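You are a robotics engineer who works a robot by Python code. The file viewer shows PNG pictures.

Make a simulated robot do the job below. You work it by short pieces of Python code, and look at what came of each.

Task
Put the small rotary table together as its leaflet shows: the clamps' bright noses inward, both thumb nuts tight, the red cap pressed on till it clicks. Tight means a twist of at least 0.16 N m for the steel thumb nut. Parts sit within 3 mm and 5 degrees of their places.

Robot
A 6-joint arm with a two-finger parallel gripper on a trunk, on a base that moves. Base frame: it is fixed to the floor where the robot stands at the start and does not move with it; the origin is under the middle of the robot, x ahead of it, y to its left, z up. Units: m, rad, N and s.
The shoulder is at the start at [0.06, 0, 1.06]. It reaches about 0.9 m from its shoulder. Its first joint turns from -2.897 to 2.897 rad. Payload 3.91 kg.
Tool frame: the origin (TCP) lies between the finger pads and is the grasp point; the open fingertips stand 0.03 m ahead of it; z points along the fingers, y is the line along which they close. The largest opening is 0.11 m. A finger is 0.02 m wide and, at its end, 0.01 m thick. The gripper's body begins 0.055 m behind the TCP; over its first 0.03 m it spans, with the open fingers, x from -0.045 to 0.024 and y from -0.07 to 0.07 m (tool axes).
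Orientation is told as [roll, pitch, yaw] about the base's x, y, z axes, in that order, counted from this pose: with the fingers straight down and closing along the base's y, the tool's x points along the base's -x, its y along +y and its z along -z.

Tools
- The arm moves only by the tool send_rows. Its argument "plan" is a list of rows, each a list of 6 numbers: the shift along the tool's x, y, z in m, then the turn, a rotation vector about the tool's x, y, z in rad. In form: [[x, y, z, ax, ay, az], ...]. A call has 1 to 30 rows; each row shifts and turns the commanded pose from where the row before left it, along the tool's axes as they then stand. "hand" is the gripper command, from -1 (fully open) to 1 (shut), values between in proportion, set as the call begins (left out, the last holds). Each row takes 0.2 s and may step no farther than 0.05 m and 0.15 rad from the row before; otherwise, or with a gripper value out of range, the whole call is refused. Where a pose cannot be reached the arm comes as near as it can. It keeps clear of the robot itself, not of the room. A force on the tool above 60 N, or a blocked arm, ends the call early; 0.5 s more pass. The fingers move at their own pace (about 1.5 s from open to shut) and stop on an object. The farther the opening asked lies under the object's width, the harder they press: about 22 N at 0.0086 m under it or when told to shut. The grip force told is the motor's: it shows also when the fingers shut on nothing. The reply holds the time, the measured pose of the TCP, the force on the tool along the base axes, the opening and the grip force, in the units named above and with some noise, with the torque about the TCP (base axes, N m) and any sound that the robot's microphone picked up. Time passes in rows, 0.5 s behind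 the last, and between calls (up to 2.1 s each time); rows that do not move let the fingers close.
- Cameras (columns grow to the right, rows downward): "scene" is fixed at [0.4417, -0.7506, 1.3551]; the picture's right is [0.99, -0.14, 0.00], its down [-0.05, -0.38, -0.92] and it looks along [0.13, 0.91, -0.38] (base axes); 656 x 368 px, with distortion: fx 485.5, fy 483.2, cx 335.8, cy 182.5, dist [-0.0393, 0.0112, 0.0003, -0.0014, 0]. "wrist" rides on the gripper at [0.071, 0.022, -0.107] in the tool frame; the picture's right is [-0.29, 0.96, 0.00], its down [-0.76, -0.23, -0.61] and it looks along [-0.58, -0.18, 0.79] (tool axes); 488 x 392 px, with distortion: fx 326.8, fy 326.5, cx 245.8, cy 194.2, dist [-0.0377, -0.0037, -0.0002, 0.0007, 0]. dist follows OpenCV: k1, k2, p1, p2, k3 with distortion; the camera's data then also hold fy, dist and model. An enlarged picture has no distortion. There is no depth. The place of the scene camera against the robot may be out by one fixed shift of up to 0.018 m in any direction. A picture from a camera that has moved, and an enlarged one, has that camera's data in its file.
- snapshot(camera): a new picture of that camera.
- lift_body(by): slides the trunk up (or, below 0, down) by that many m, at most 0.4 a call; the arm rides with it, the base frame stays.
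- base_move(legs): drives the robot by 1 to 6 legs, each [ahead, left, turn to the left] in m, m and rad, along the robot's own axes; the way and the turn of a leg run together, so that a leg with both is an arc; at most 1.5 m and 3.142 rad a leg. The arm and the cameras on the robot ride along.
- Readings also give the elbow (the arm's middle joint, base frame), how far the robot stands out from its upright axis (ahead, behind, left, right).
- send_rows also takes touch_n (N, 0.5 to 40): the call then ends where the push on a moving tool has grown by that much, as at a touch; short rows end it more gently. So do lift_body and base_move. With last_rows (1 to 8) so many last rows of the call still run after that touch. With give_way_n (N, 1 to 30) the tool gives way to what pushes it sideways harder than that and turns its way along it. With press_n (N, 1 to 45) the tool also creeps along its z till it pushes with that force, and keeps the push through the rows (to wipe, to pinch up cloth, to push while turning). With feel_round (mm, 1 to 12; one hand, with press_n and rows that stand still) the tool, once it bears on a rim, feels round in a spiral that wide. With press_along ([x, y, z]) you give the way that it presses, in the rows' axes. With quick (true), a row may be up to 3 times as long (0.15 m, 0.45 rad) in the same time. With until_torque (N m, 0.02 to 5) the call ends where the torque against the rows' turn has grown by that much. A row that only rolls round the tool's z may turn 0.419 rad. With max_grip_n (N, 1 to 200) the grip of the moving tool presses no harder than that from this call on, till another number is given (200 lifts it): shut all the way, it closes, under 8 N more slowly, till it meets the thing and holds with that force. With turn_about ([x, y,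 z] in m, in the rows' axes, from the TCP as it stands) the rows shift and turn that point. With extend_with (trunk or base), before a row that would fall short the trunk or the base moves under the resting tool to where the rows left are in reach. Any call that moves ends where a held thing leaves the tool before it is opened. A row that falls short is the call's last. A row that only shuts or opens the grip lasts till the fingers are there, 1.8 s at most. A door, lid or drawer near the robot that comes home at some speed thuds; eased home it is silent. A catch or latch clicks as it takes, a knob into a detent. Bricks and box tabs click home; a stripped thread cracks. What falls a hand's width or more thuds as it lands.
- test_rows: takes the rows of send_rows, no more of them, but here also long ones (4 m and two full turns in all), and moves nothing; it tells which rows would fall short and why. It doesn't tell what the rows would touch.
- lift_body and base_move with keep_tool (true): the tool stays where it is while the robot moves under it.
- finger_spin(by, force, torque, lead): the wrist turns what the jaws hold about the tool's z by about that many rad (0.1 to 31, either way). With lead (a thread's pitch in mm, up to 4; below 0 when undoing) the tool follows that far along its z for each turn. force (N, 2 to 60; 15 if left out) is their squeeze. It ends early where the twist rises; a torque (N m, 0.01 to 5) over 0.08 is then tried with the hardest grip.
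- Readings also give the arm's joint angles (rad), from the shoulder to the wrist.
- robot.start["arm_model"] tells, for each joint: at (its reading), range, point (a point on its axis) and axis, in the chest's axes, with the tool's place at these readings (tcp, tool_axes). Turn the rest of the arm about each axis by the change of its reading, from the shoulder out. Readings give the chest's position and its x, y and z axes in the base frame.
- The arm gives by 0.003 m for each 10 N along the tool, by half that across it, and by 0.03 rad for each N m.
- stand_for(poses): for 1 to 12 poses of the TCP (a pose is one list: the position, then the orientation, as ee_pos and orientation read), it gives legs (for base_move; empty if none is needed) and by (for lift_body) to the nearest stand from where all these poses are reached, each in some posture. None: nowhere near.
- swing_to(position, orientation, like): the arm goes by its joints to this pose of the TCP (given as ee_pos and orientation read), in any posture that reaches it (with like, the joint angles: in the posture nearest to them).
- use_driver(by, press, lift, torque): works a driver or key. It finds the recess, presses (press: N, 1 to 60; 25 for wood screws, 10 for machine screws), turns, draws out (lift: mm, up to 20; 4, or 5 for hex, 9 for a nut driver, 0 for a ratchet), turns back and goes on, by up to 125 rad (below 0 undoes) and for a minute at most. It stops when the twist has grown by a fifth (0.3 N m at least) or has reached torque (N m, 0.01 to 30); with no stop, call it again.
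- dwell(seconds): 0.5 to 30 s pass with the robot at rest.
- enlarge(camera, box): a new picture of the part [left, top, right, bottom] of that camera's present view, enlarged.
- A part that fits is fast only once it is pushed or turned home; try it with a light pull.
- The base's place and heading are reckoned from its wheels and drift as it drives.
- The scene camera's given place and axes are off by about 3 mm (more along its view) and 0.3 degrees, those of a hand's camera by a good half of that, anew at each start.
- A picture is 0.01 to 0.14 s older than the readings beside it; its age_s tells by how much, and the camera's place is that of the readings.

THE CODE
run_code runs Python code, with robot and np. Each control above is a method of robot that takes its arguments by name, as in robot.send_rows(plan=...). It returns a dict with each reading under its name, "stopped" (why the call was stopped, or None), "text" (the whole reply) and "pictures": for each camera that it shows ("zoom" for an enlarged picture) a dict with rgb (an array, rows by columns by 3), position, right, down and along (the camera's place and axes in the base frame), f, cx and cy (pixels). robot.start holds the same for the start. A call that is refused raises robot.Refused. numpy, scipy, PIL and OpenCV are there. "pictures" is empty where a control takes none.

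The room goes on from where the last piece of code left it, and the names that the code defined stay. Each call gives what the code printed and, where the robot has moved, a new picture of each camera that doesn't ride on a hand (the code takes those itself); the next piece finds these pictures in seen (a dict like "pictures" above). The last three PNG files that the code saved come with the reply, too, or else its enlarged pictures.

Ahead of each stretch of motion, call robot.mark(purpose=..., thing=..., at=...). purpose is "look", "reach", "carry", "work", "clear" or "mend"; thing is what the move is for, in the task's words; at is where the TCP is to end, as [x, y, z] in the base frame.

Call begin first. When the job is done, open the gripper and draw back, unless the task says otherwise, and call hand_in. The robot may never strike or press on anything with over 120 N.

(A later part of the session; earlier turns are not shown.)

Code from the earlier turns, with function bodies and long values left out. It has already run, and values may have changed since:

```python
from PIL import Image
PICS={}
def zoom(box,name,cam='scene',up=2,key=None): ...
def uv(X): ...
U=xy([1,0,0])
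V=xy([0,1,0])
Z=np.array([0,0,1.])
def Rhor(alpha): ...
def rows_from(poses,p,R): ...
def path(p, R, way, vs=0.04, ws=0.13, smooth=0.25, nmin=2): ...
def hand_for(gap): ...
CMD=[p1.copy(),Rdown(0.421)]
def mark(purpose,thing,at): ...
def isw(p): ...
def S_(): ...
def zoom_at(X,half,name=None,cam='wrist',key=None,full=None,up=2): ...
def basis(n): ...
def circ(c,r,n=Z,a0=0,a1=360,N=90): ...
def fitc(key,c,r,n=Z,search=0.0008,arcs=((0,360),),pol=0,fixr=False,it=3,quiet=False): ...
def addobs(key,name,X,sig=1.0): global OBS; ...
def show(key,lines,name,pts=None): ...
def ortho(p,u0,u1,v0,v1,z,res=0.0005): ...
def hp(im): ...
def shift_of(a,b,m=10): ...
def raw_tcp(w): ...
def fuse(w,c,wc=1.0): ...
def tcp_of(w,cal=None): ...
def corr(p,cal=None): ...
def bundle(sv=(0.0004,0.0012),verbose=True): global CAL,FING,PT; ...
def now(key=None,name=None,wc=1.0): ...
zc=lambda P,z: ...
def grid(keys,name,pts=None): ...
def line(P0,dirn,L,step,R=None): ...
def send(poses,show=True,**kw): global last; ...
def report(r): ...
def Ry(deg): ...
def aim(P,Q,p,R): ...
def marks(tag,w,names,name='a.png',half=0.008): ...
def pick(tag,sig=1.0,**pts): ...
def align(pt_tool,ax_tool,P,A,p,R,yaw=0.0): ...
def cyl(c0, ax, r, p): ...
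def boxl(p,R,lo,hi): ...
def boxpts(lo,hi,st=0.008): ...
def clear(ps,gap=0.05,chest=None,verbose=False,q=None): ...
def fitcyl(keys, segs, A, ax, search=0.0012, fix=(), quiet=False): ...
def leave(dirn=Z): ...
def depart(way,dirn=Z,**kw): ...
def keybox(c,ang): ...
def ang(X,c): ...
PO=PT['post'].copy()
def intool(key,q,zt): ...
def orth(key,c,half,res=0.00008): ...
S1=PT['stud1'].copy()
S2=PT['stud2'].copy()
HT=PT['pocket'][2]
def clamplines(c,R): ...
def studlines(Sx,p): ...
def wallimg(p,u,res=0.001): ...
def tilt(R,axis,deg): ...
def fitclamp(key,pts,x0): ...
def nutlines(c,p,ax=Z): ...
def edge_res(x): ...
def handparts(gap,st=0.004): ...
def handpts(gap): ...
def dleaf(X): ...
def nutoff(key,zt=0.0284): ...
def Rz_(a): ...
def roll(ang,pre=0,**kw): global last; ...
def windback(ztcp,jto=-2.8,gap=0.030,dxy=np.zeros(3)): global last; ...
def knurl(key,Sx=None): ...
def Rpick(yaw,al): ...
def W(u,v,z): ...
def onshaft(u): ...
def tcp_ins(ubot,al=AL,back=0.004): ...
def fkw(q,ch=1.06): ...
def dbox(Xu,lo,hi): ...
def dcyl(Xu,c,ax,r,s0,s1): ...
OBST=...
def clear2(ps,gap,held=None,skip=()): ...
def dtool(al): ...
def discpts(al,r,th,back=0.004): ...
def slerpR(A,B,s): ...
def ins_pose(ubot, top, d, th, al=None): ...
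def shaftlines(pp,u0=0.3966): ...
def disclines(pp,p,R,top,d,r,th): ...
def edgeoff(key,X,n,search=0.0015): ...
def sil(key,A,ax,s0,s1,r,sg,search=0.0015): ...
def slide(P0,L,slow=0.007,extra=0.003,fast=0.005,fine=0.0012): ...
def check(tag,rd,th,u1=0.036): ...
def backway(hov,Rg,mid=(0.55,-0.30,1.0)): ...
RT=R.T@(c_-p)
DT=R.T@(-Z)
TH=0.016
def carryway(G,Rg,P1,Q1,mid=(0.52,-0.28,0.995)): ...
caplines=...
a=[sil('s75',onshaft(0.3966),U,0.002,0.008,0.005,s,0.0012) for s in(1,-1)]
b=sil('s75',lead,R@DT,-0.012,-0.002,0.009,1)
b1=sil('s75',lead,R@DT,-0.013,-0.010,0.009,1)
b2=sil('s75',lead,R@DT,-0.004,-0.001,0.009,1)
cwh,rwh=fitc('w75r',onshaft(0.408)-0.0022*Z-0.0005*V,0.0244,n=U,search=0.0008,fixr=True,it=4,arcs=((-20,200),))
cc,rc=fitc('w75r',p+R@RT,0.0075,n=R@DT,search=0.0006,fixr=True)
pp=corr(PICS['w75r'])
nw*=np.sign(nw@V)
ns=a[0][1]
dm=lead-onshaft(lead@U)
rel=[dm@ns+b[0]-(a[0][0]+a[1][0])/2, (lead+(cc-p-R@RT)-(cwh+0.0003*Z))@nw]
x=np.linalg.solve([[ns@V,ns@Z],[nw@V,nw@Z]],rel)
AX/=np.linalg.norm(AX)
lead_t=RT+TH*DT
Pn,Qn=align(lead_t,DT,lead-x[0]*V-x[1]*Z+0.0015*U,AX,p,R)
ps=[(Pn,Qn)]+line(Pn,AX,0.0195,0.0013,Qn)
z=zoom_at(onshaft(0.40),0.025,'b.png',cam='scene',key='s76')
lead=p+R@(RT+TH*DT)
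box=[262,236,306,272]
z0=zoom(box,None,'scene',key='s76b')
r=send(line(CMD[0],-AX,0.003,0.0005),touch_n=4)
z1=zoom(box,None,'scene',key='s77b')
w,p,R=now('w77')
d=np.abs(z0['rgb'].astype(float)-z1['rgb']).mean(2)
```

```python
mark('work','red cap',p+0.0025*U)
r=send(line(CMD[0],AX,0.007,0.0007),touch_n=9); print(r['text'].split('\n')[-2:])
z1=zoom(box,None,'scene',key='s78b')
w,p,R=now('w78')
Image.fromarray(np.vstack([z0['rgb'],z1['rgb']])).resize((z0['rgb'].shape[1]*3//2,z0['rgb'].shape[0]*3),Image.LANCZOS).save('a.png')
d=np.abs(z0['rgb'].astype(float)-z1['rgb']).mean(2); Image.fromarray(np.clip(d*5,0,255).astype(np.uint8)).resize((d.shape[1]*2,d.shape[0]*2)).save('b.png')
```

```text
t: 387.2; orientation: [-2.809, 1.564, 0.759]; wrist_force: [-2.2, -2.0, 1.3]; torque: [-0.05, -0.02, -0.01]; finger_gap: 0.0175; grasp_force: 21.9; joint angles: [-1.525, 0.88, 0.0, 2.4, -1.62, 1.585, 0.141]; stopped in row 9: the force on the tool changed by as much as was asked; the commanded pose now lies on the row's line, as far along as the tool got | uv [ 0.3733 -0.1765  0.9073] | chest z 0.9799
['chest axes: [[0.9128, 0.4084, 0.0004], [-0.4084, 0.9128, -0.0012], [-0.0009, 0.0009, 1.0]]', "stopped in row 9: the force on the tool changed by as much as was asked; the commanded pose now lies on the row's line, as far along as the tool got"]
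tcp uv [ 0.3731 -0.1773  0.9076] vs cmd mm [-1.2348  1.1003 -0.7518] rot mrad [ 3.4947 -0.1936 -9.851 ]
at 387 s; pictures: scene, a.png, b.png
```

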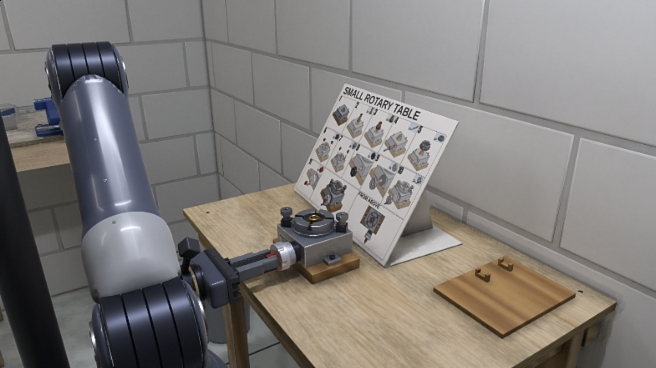

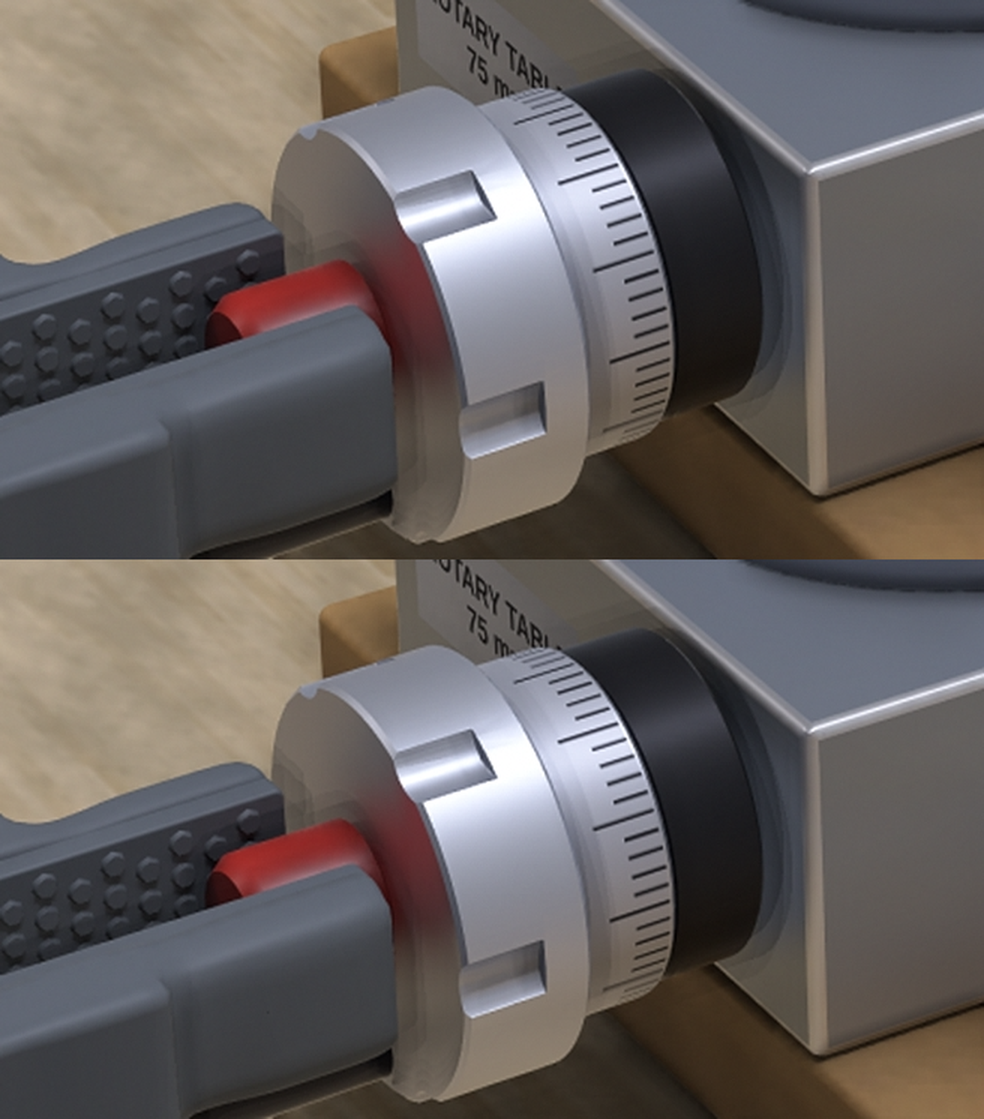

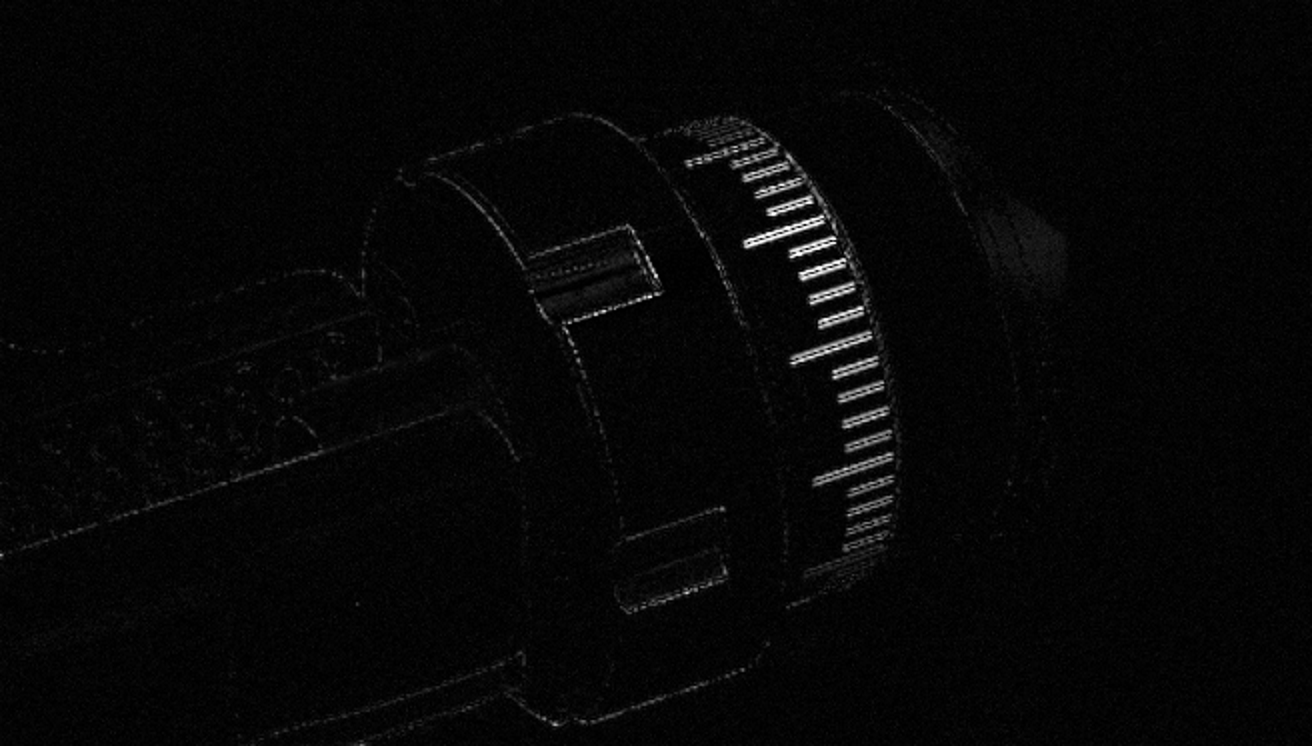

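```python
OBST['cap']=lambda X:dcyl(X,(0,-0.177,0.9085),(1,0,0),0.009,0.391,0.408)
PE=W(0.345,-0.165,1.0)
ps=[tuple(CMD)]+path(*CMD,[(CMD[0]-0.025*U+0.012*Z,CMD[1]),(PE,Rhor(np.radians(18)))],0.035,0.12,0.2)
clear2(ps[1:],0.04)
t=robot.test_rows(plan=rows_from(ps,*CMD)); print(t['text'])
mark('clear','red cap',PE)
r=send(ps,hand=hand_for(0.06))
w,p,R=now('w79')
z=zoom_at(W(0.47,-0.155,0.93),0.075,'a.png',key='w79a',full=w)
z=zoom([255,198,368,285],'b.png','scene',key='s79')
z=zoom([300,150,420,250],'c.png','scene',key='s79l')
```

```text
{'shaft': (0.0145, 0), 'dial': (0.0313, 0), 'wheel': (0.0151, 0), 'cap': (0.0099, 0)}
every row is in reach
t: 389.4; orientation: [-0.028, 1.256, -2.746]; wrist_force: [-0.7, -0.2, 0.5]; torque: [0.01, -0.02, 0.02]; finger_gap: 0.0604; grasp_force: 0.1; joint angles: [-1.625, 0.119, 0.0, 2.351, -1.333, 1.358, -0.679] | uv [ 0.3423 -0.1633  0.9994] | chest z 0.9793
tcp uv [ 0.3435 -0.1643  0.9997] vs cmd mm [-1.4985  0.6507 -0.2945] rot mrad [ 8.2152  3.2782 -7.5074]
at 389 s; pictures: scene, a.png, b.png, c.png
```

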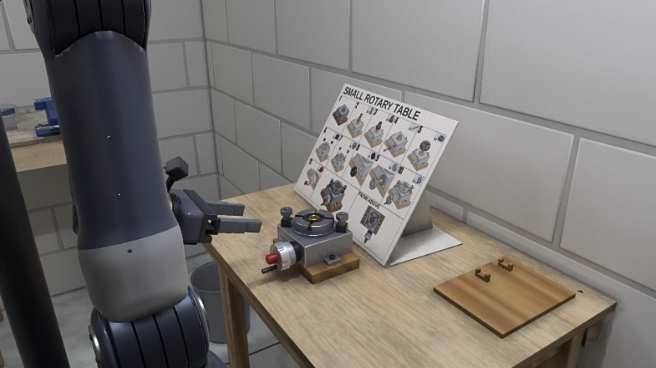

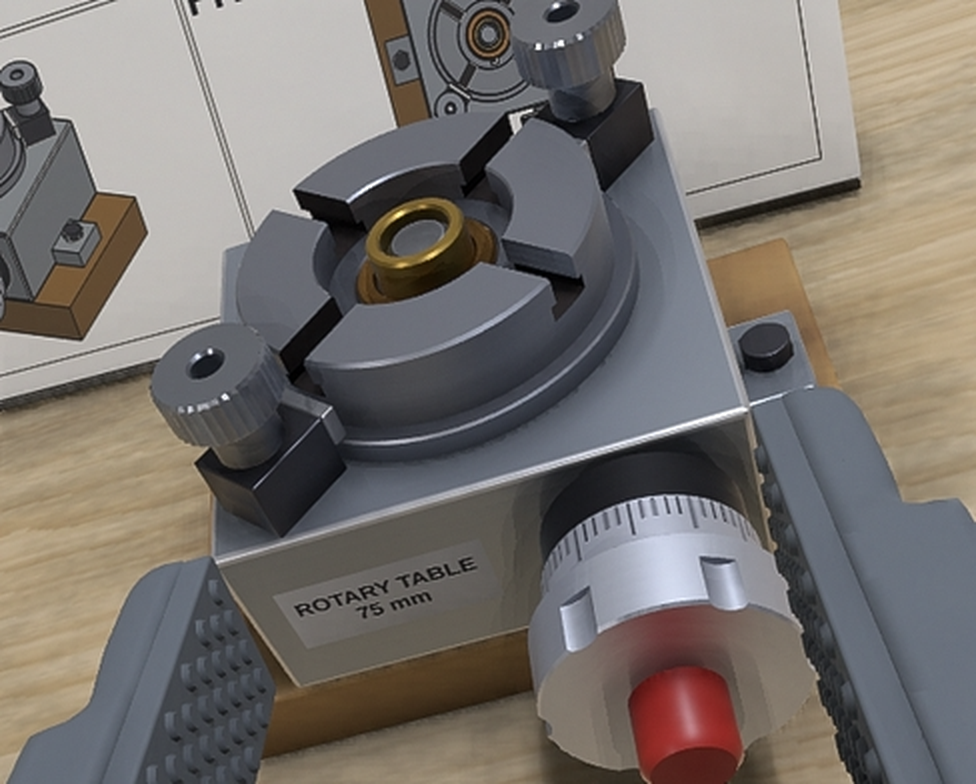

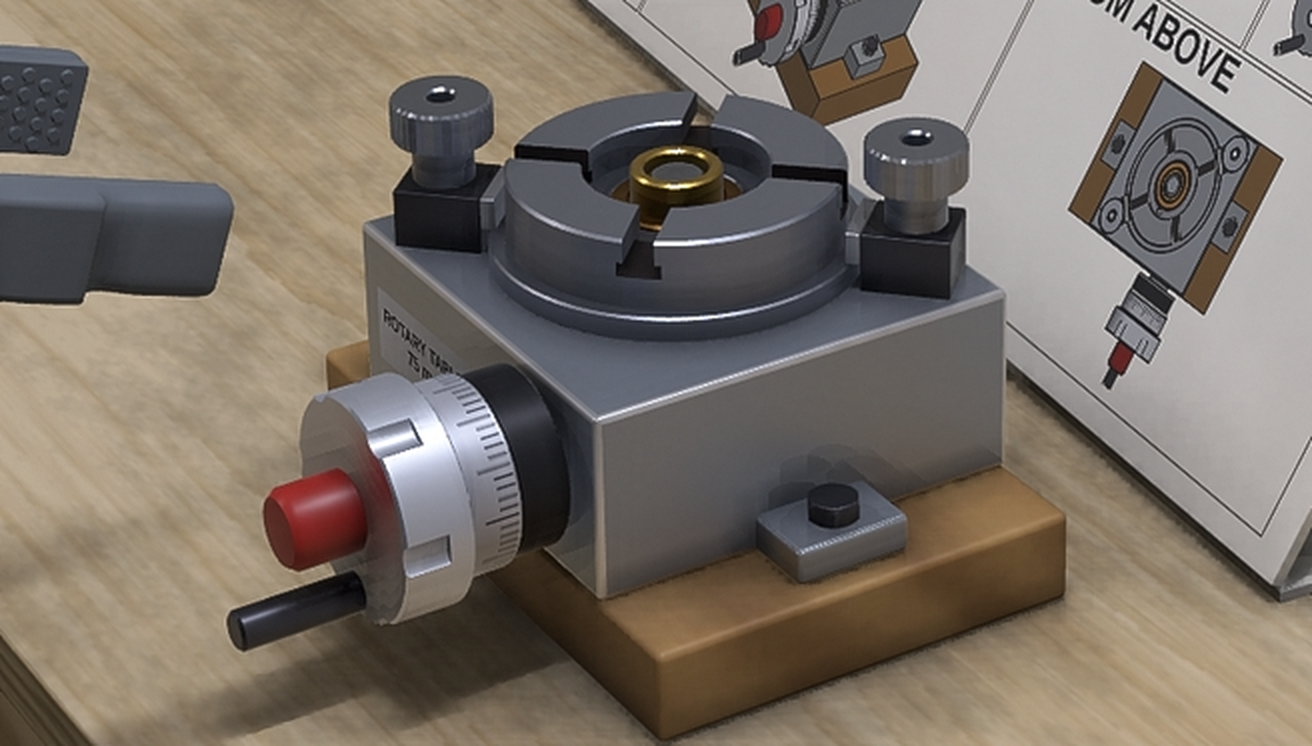

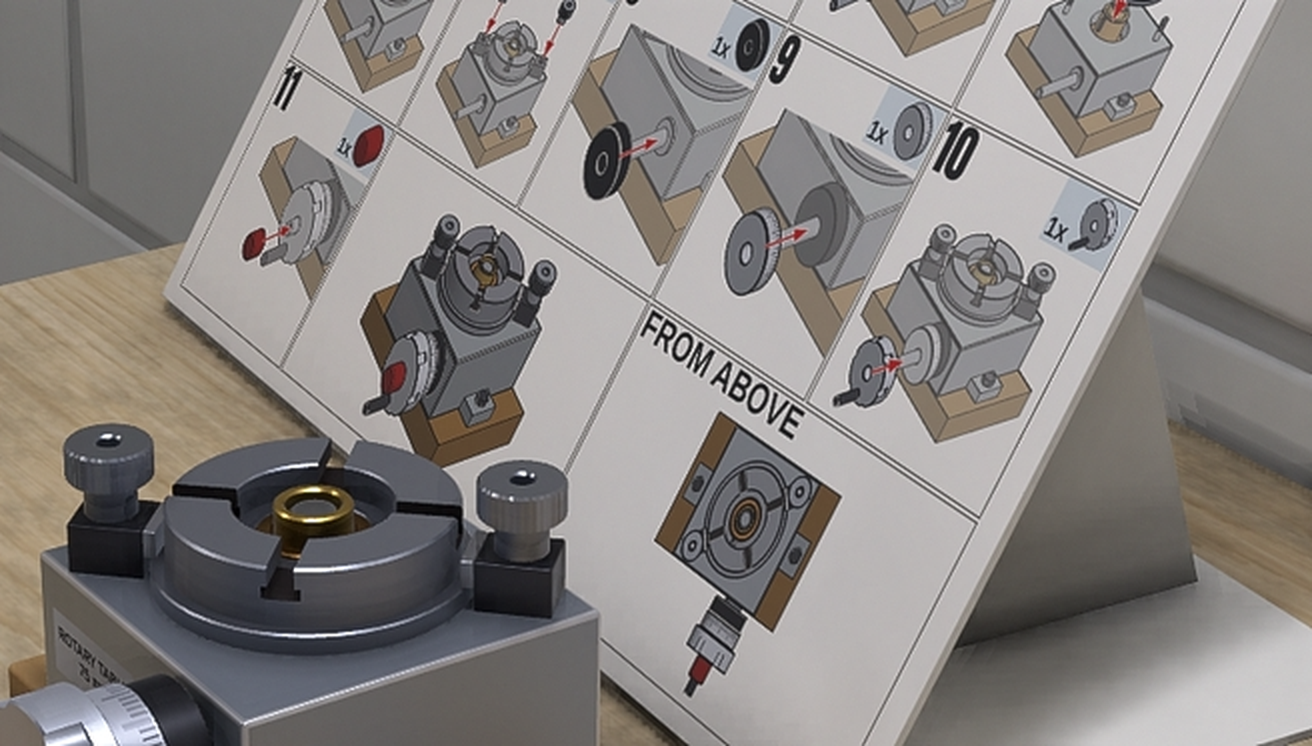

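```python
def clampR(Sx,deg=0):
    e=zc(PO,0)-zc(Sx,0); e/=np.linalg.norm(e); x=-e; Rr=np.array([x,np.cross(-Z,x),-Z]).T; return tilt(Rr,Z,deg)
ims=[]
for nm,Sx in (('1',S1),('2',S2)):
    for cam in ('scene','wrist'):
        k='f'+cam+nm; z=zoom_at(zc(Sx,0.944),0.024,None,cam=cam,key=k,full=w if cam=='wrist' else None)
        show(k,clamplines(zc(Sx,HT+0.0143),clampR(Sx))+nutlines(zc(Sx,0.9617),corr(z)),'t.png'); im=Image.open('t.png'); ims.append(np.array(im.resize((int(im.width*600/im.height),600))))
Image.fromarray(np.hstack(ims[:2])).save('a.png'); Image.fromarray(np.hstack(ims[2:])).save('b.png')
z=zoom_at(onshaft(0.415),0.04,None,cam='scene',key='s80')
ckb=onshaft(0.408)-0.0203*Z; o=-0.0007*Z
show('s80',cyl((onshaft(0.408)+o,onshaft(0.424)+o),U,0.025,corr(z))+cyl((ckb,ckb-0.028*U),U,0.0045,corr(z))+cyl((onshaft(0.3925)+o,onshaft(0.407)+o),U,0.009,corr(z))+cyl((onshaft(0.437)+o,onshaft(0.449)+o),U,0.02,corr(z)),'c.png')
import os; os.remove('t.png')
```

```text
at 389 s; pictures: a.png, b.png, c.png
```

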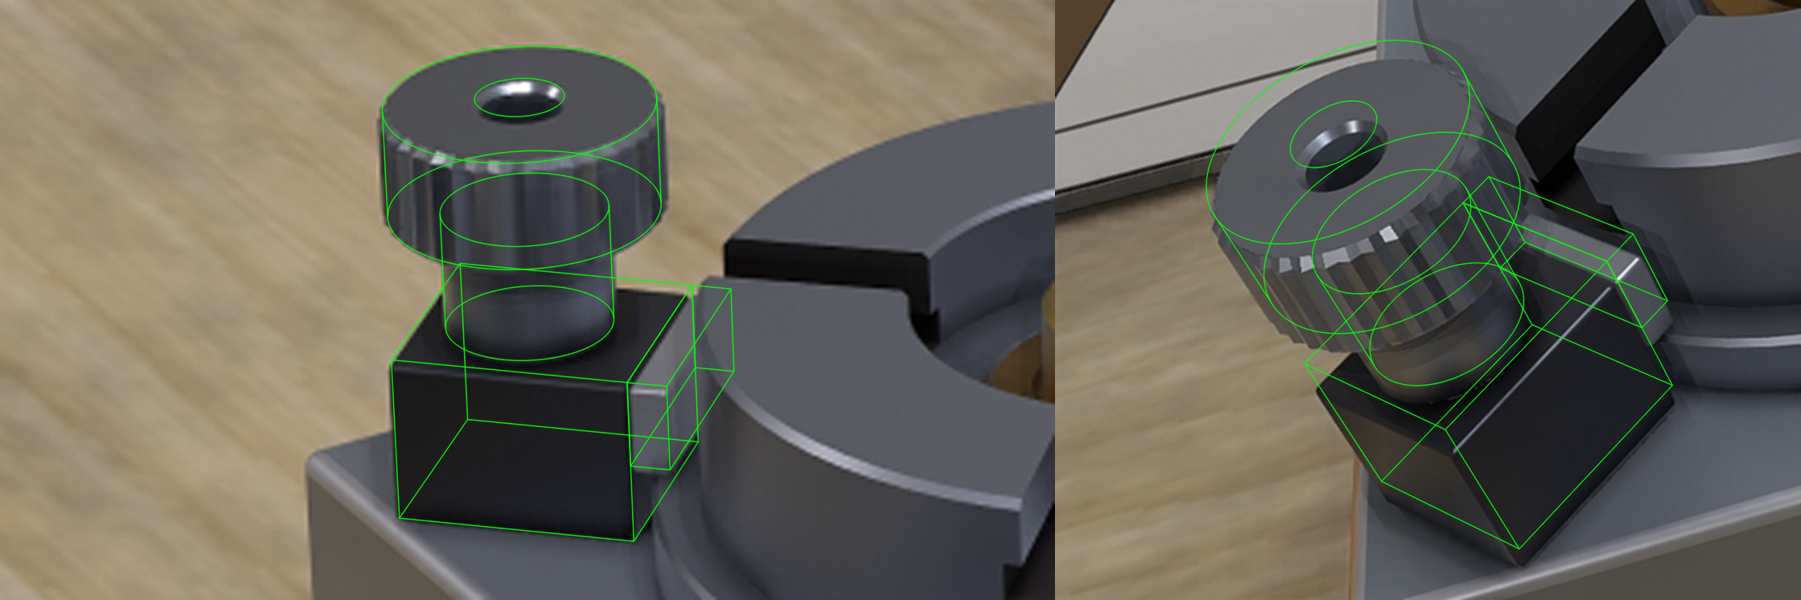

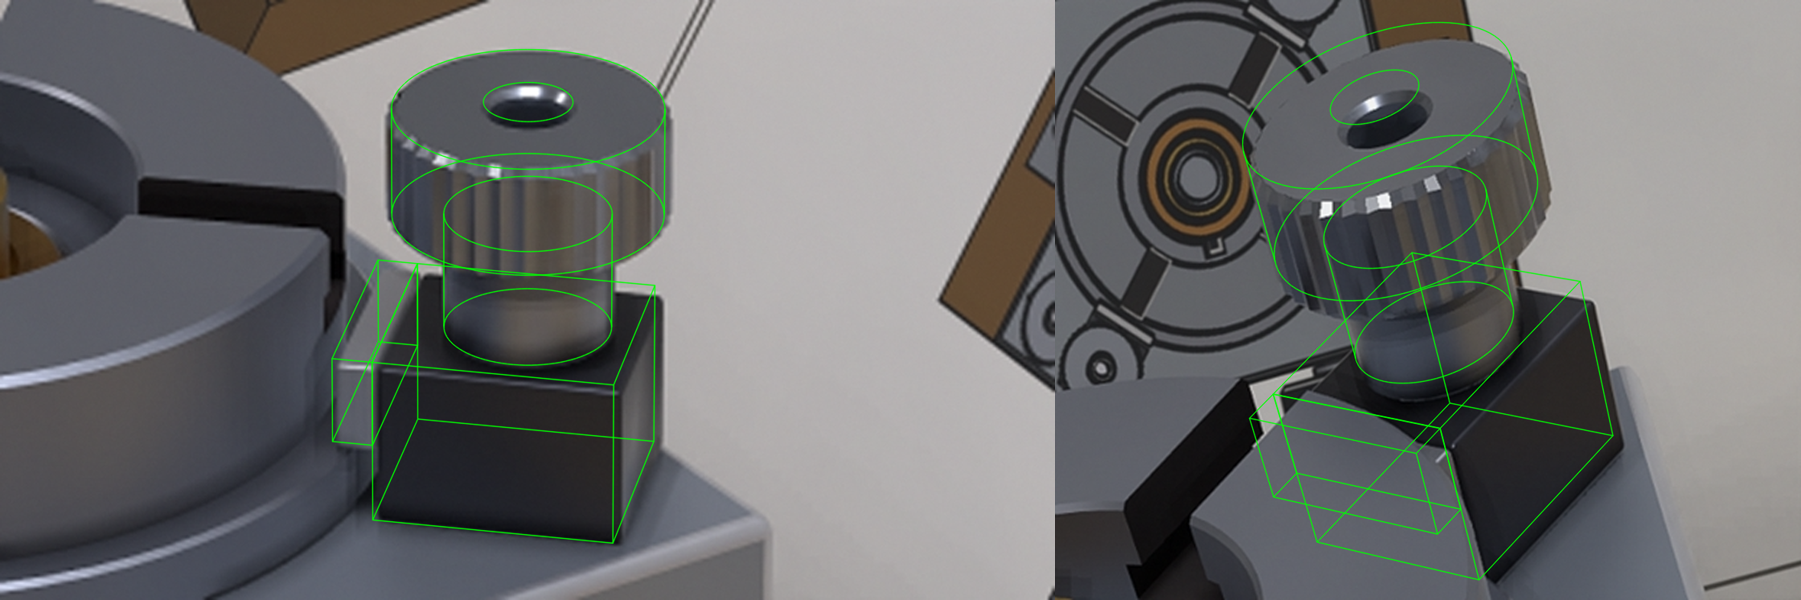

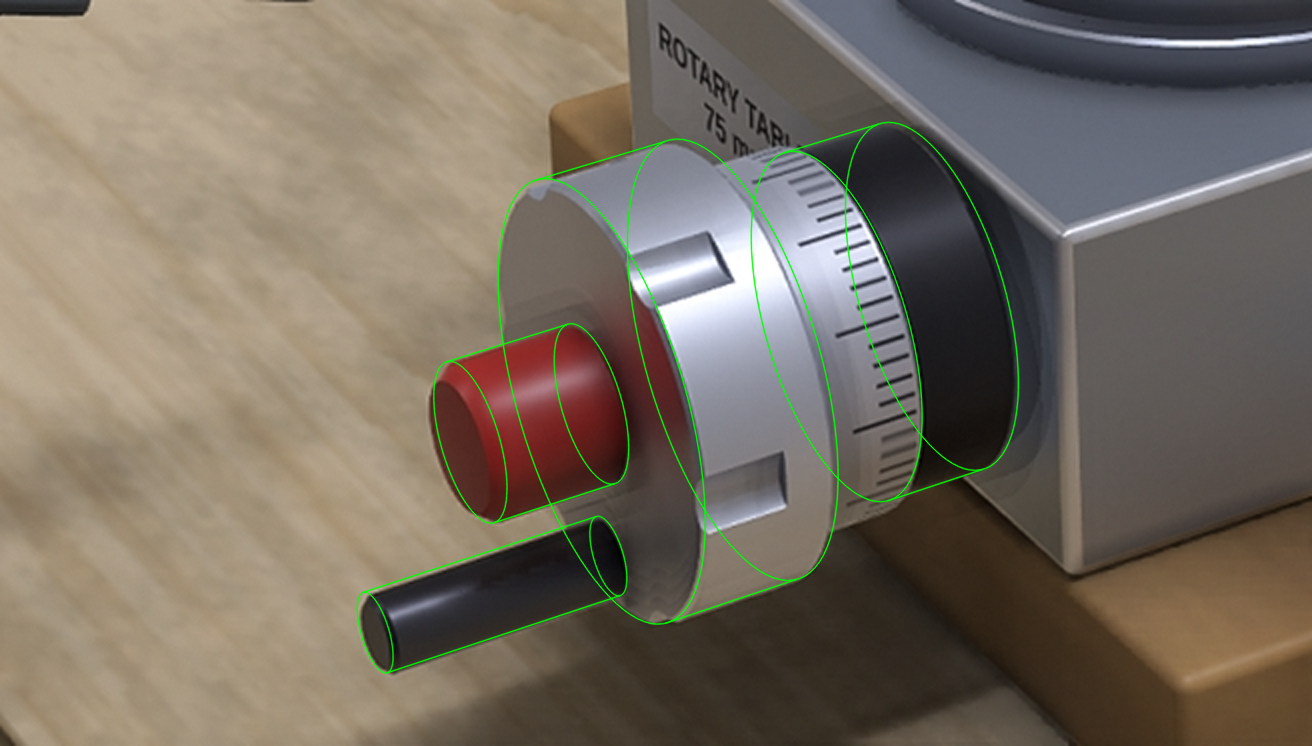

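Request:
hand_in()

```text
Handed in.
```

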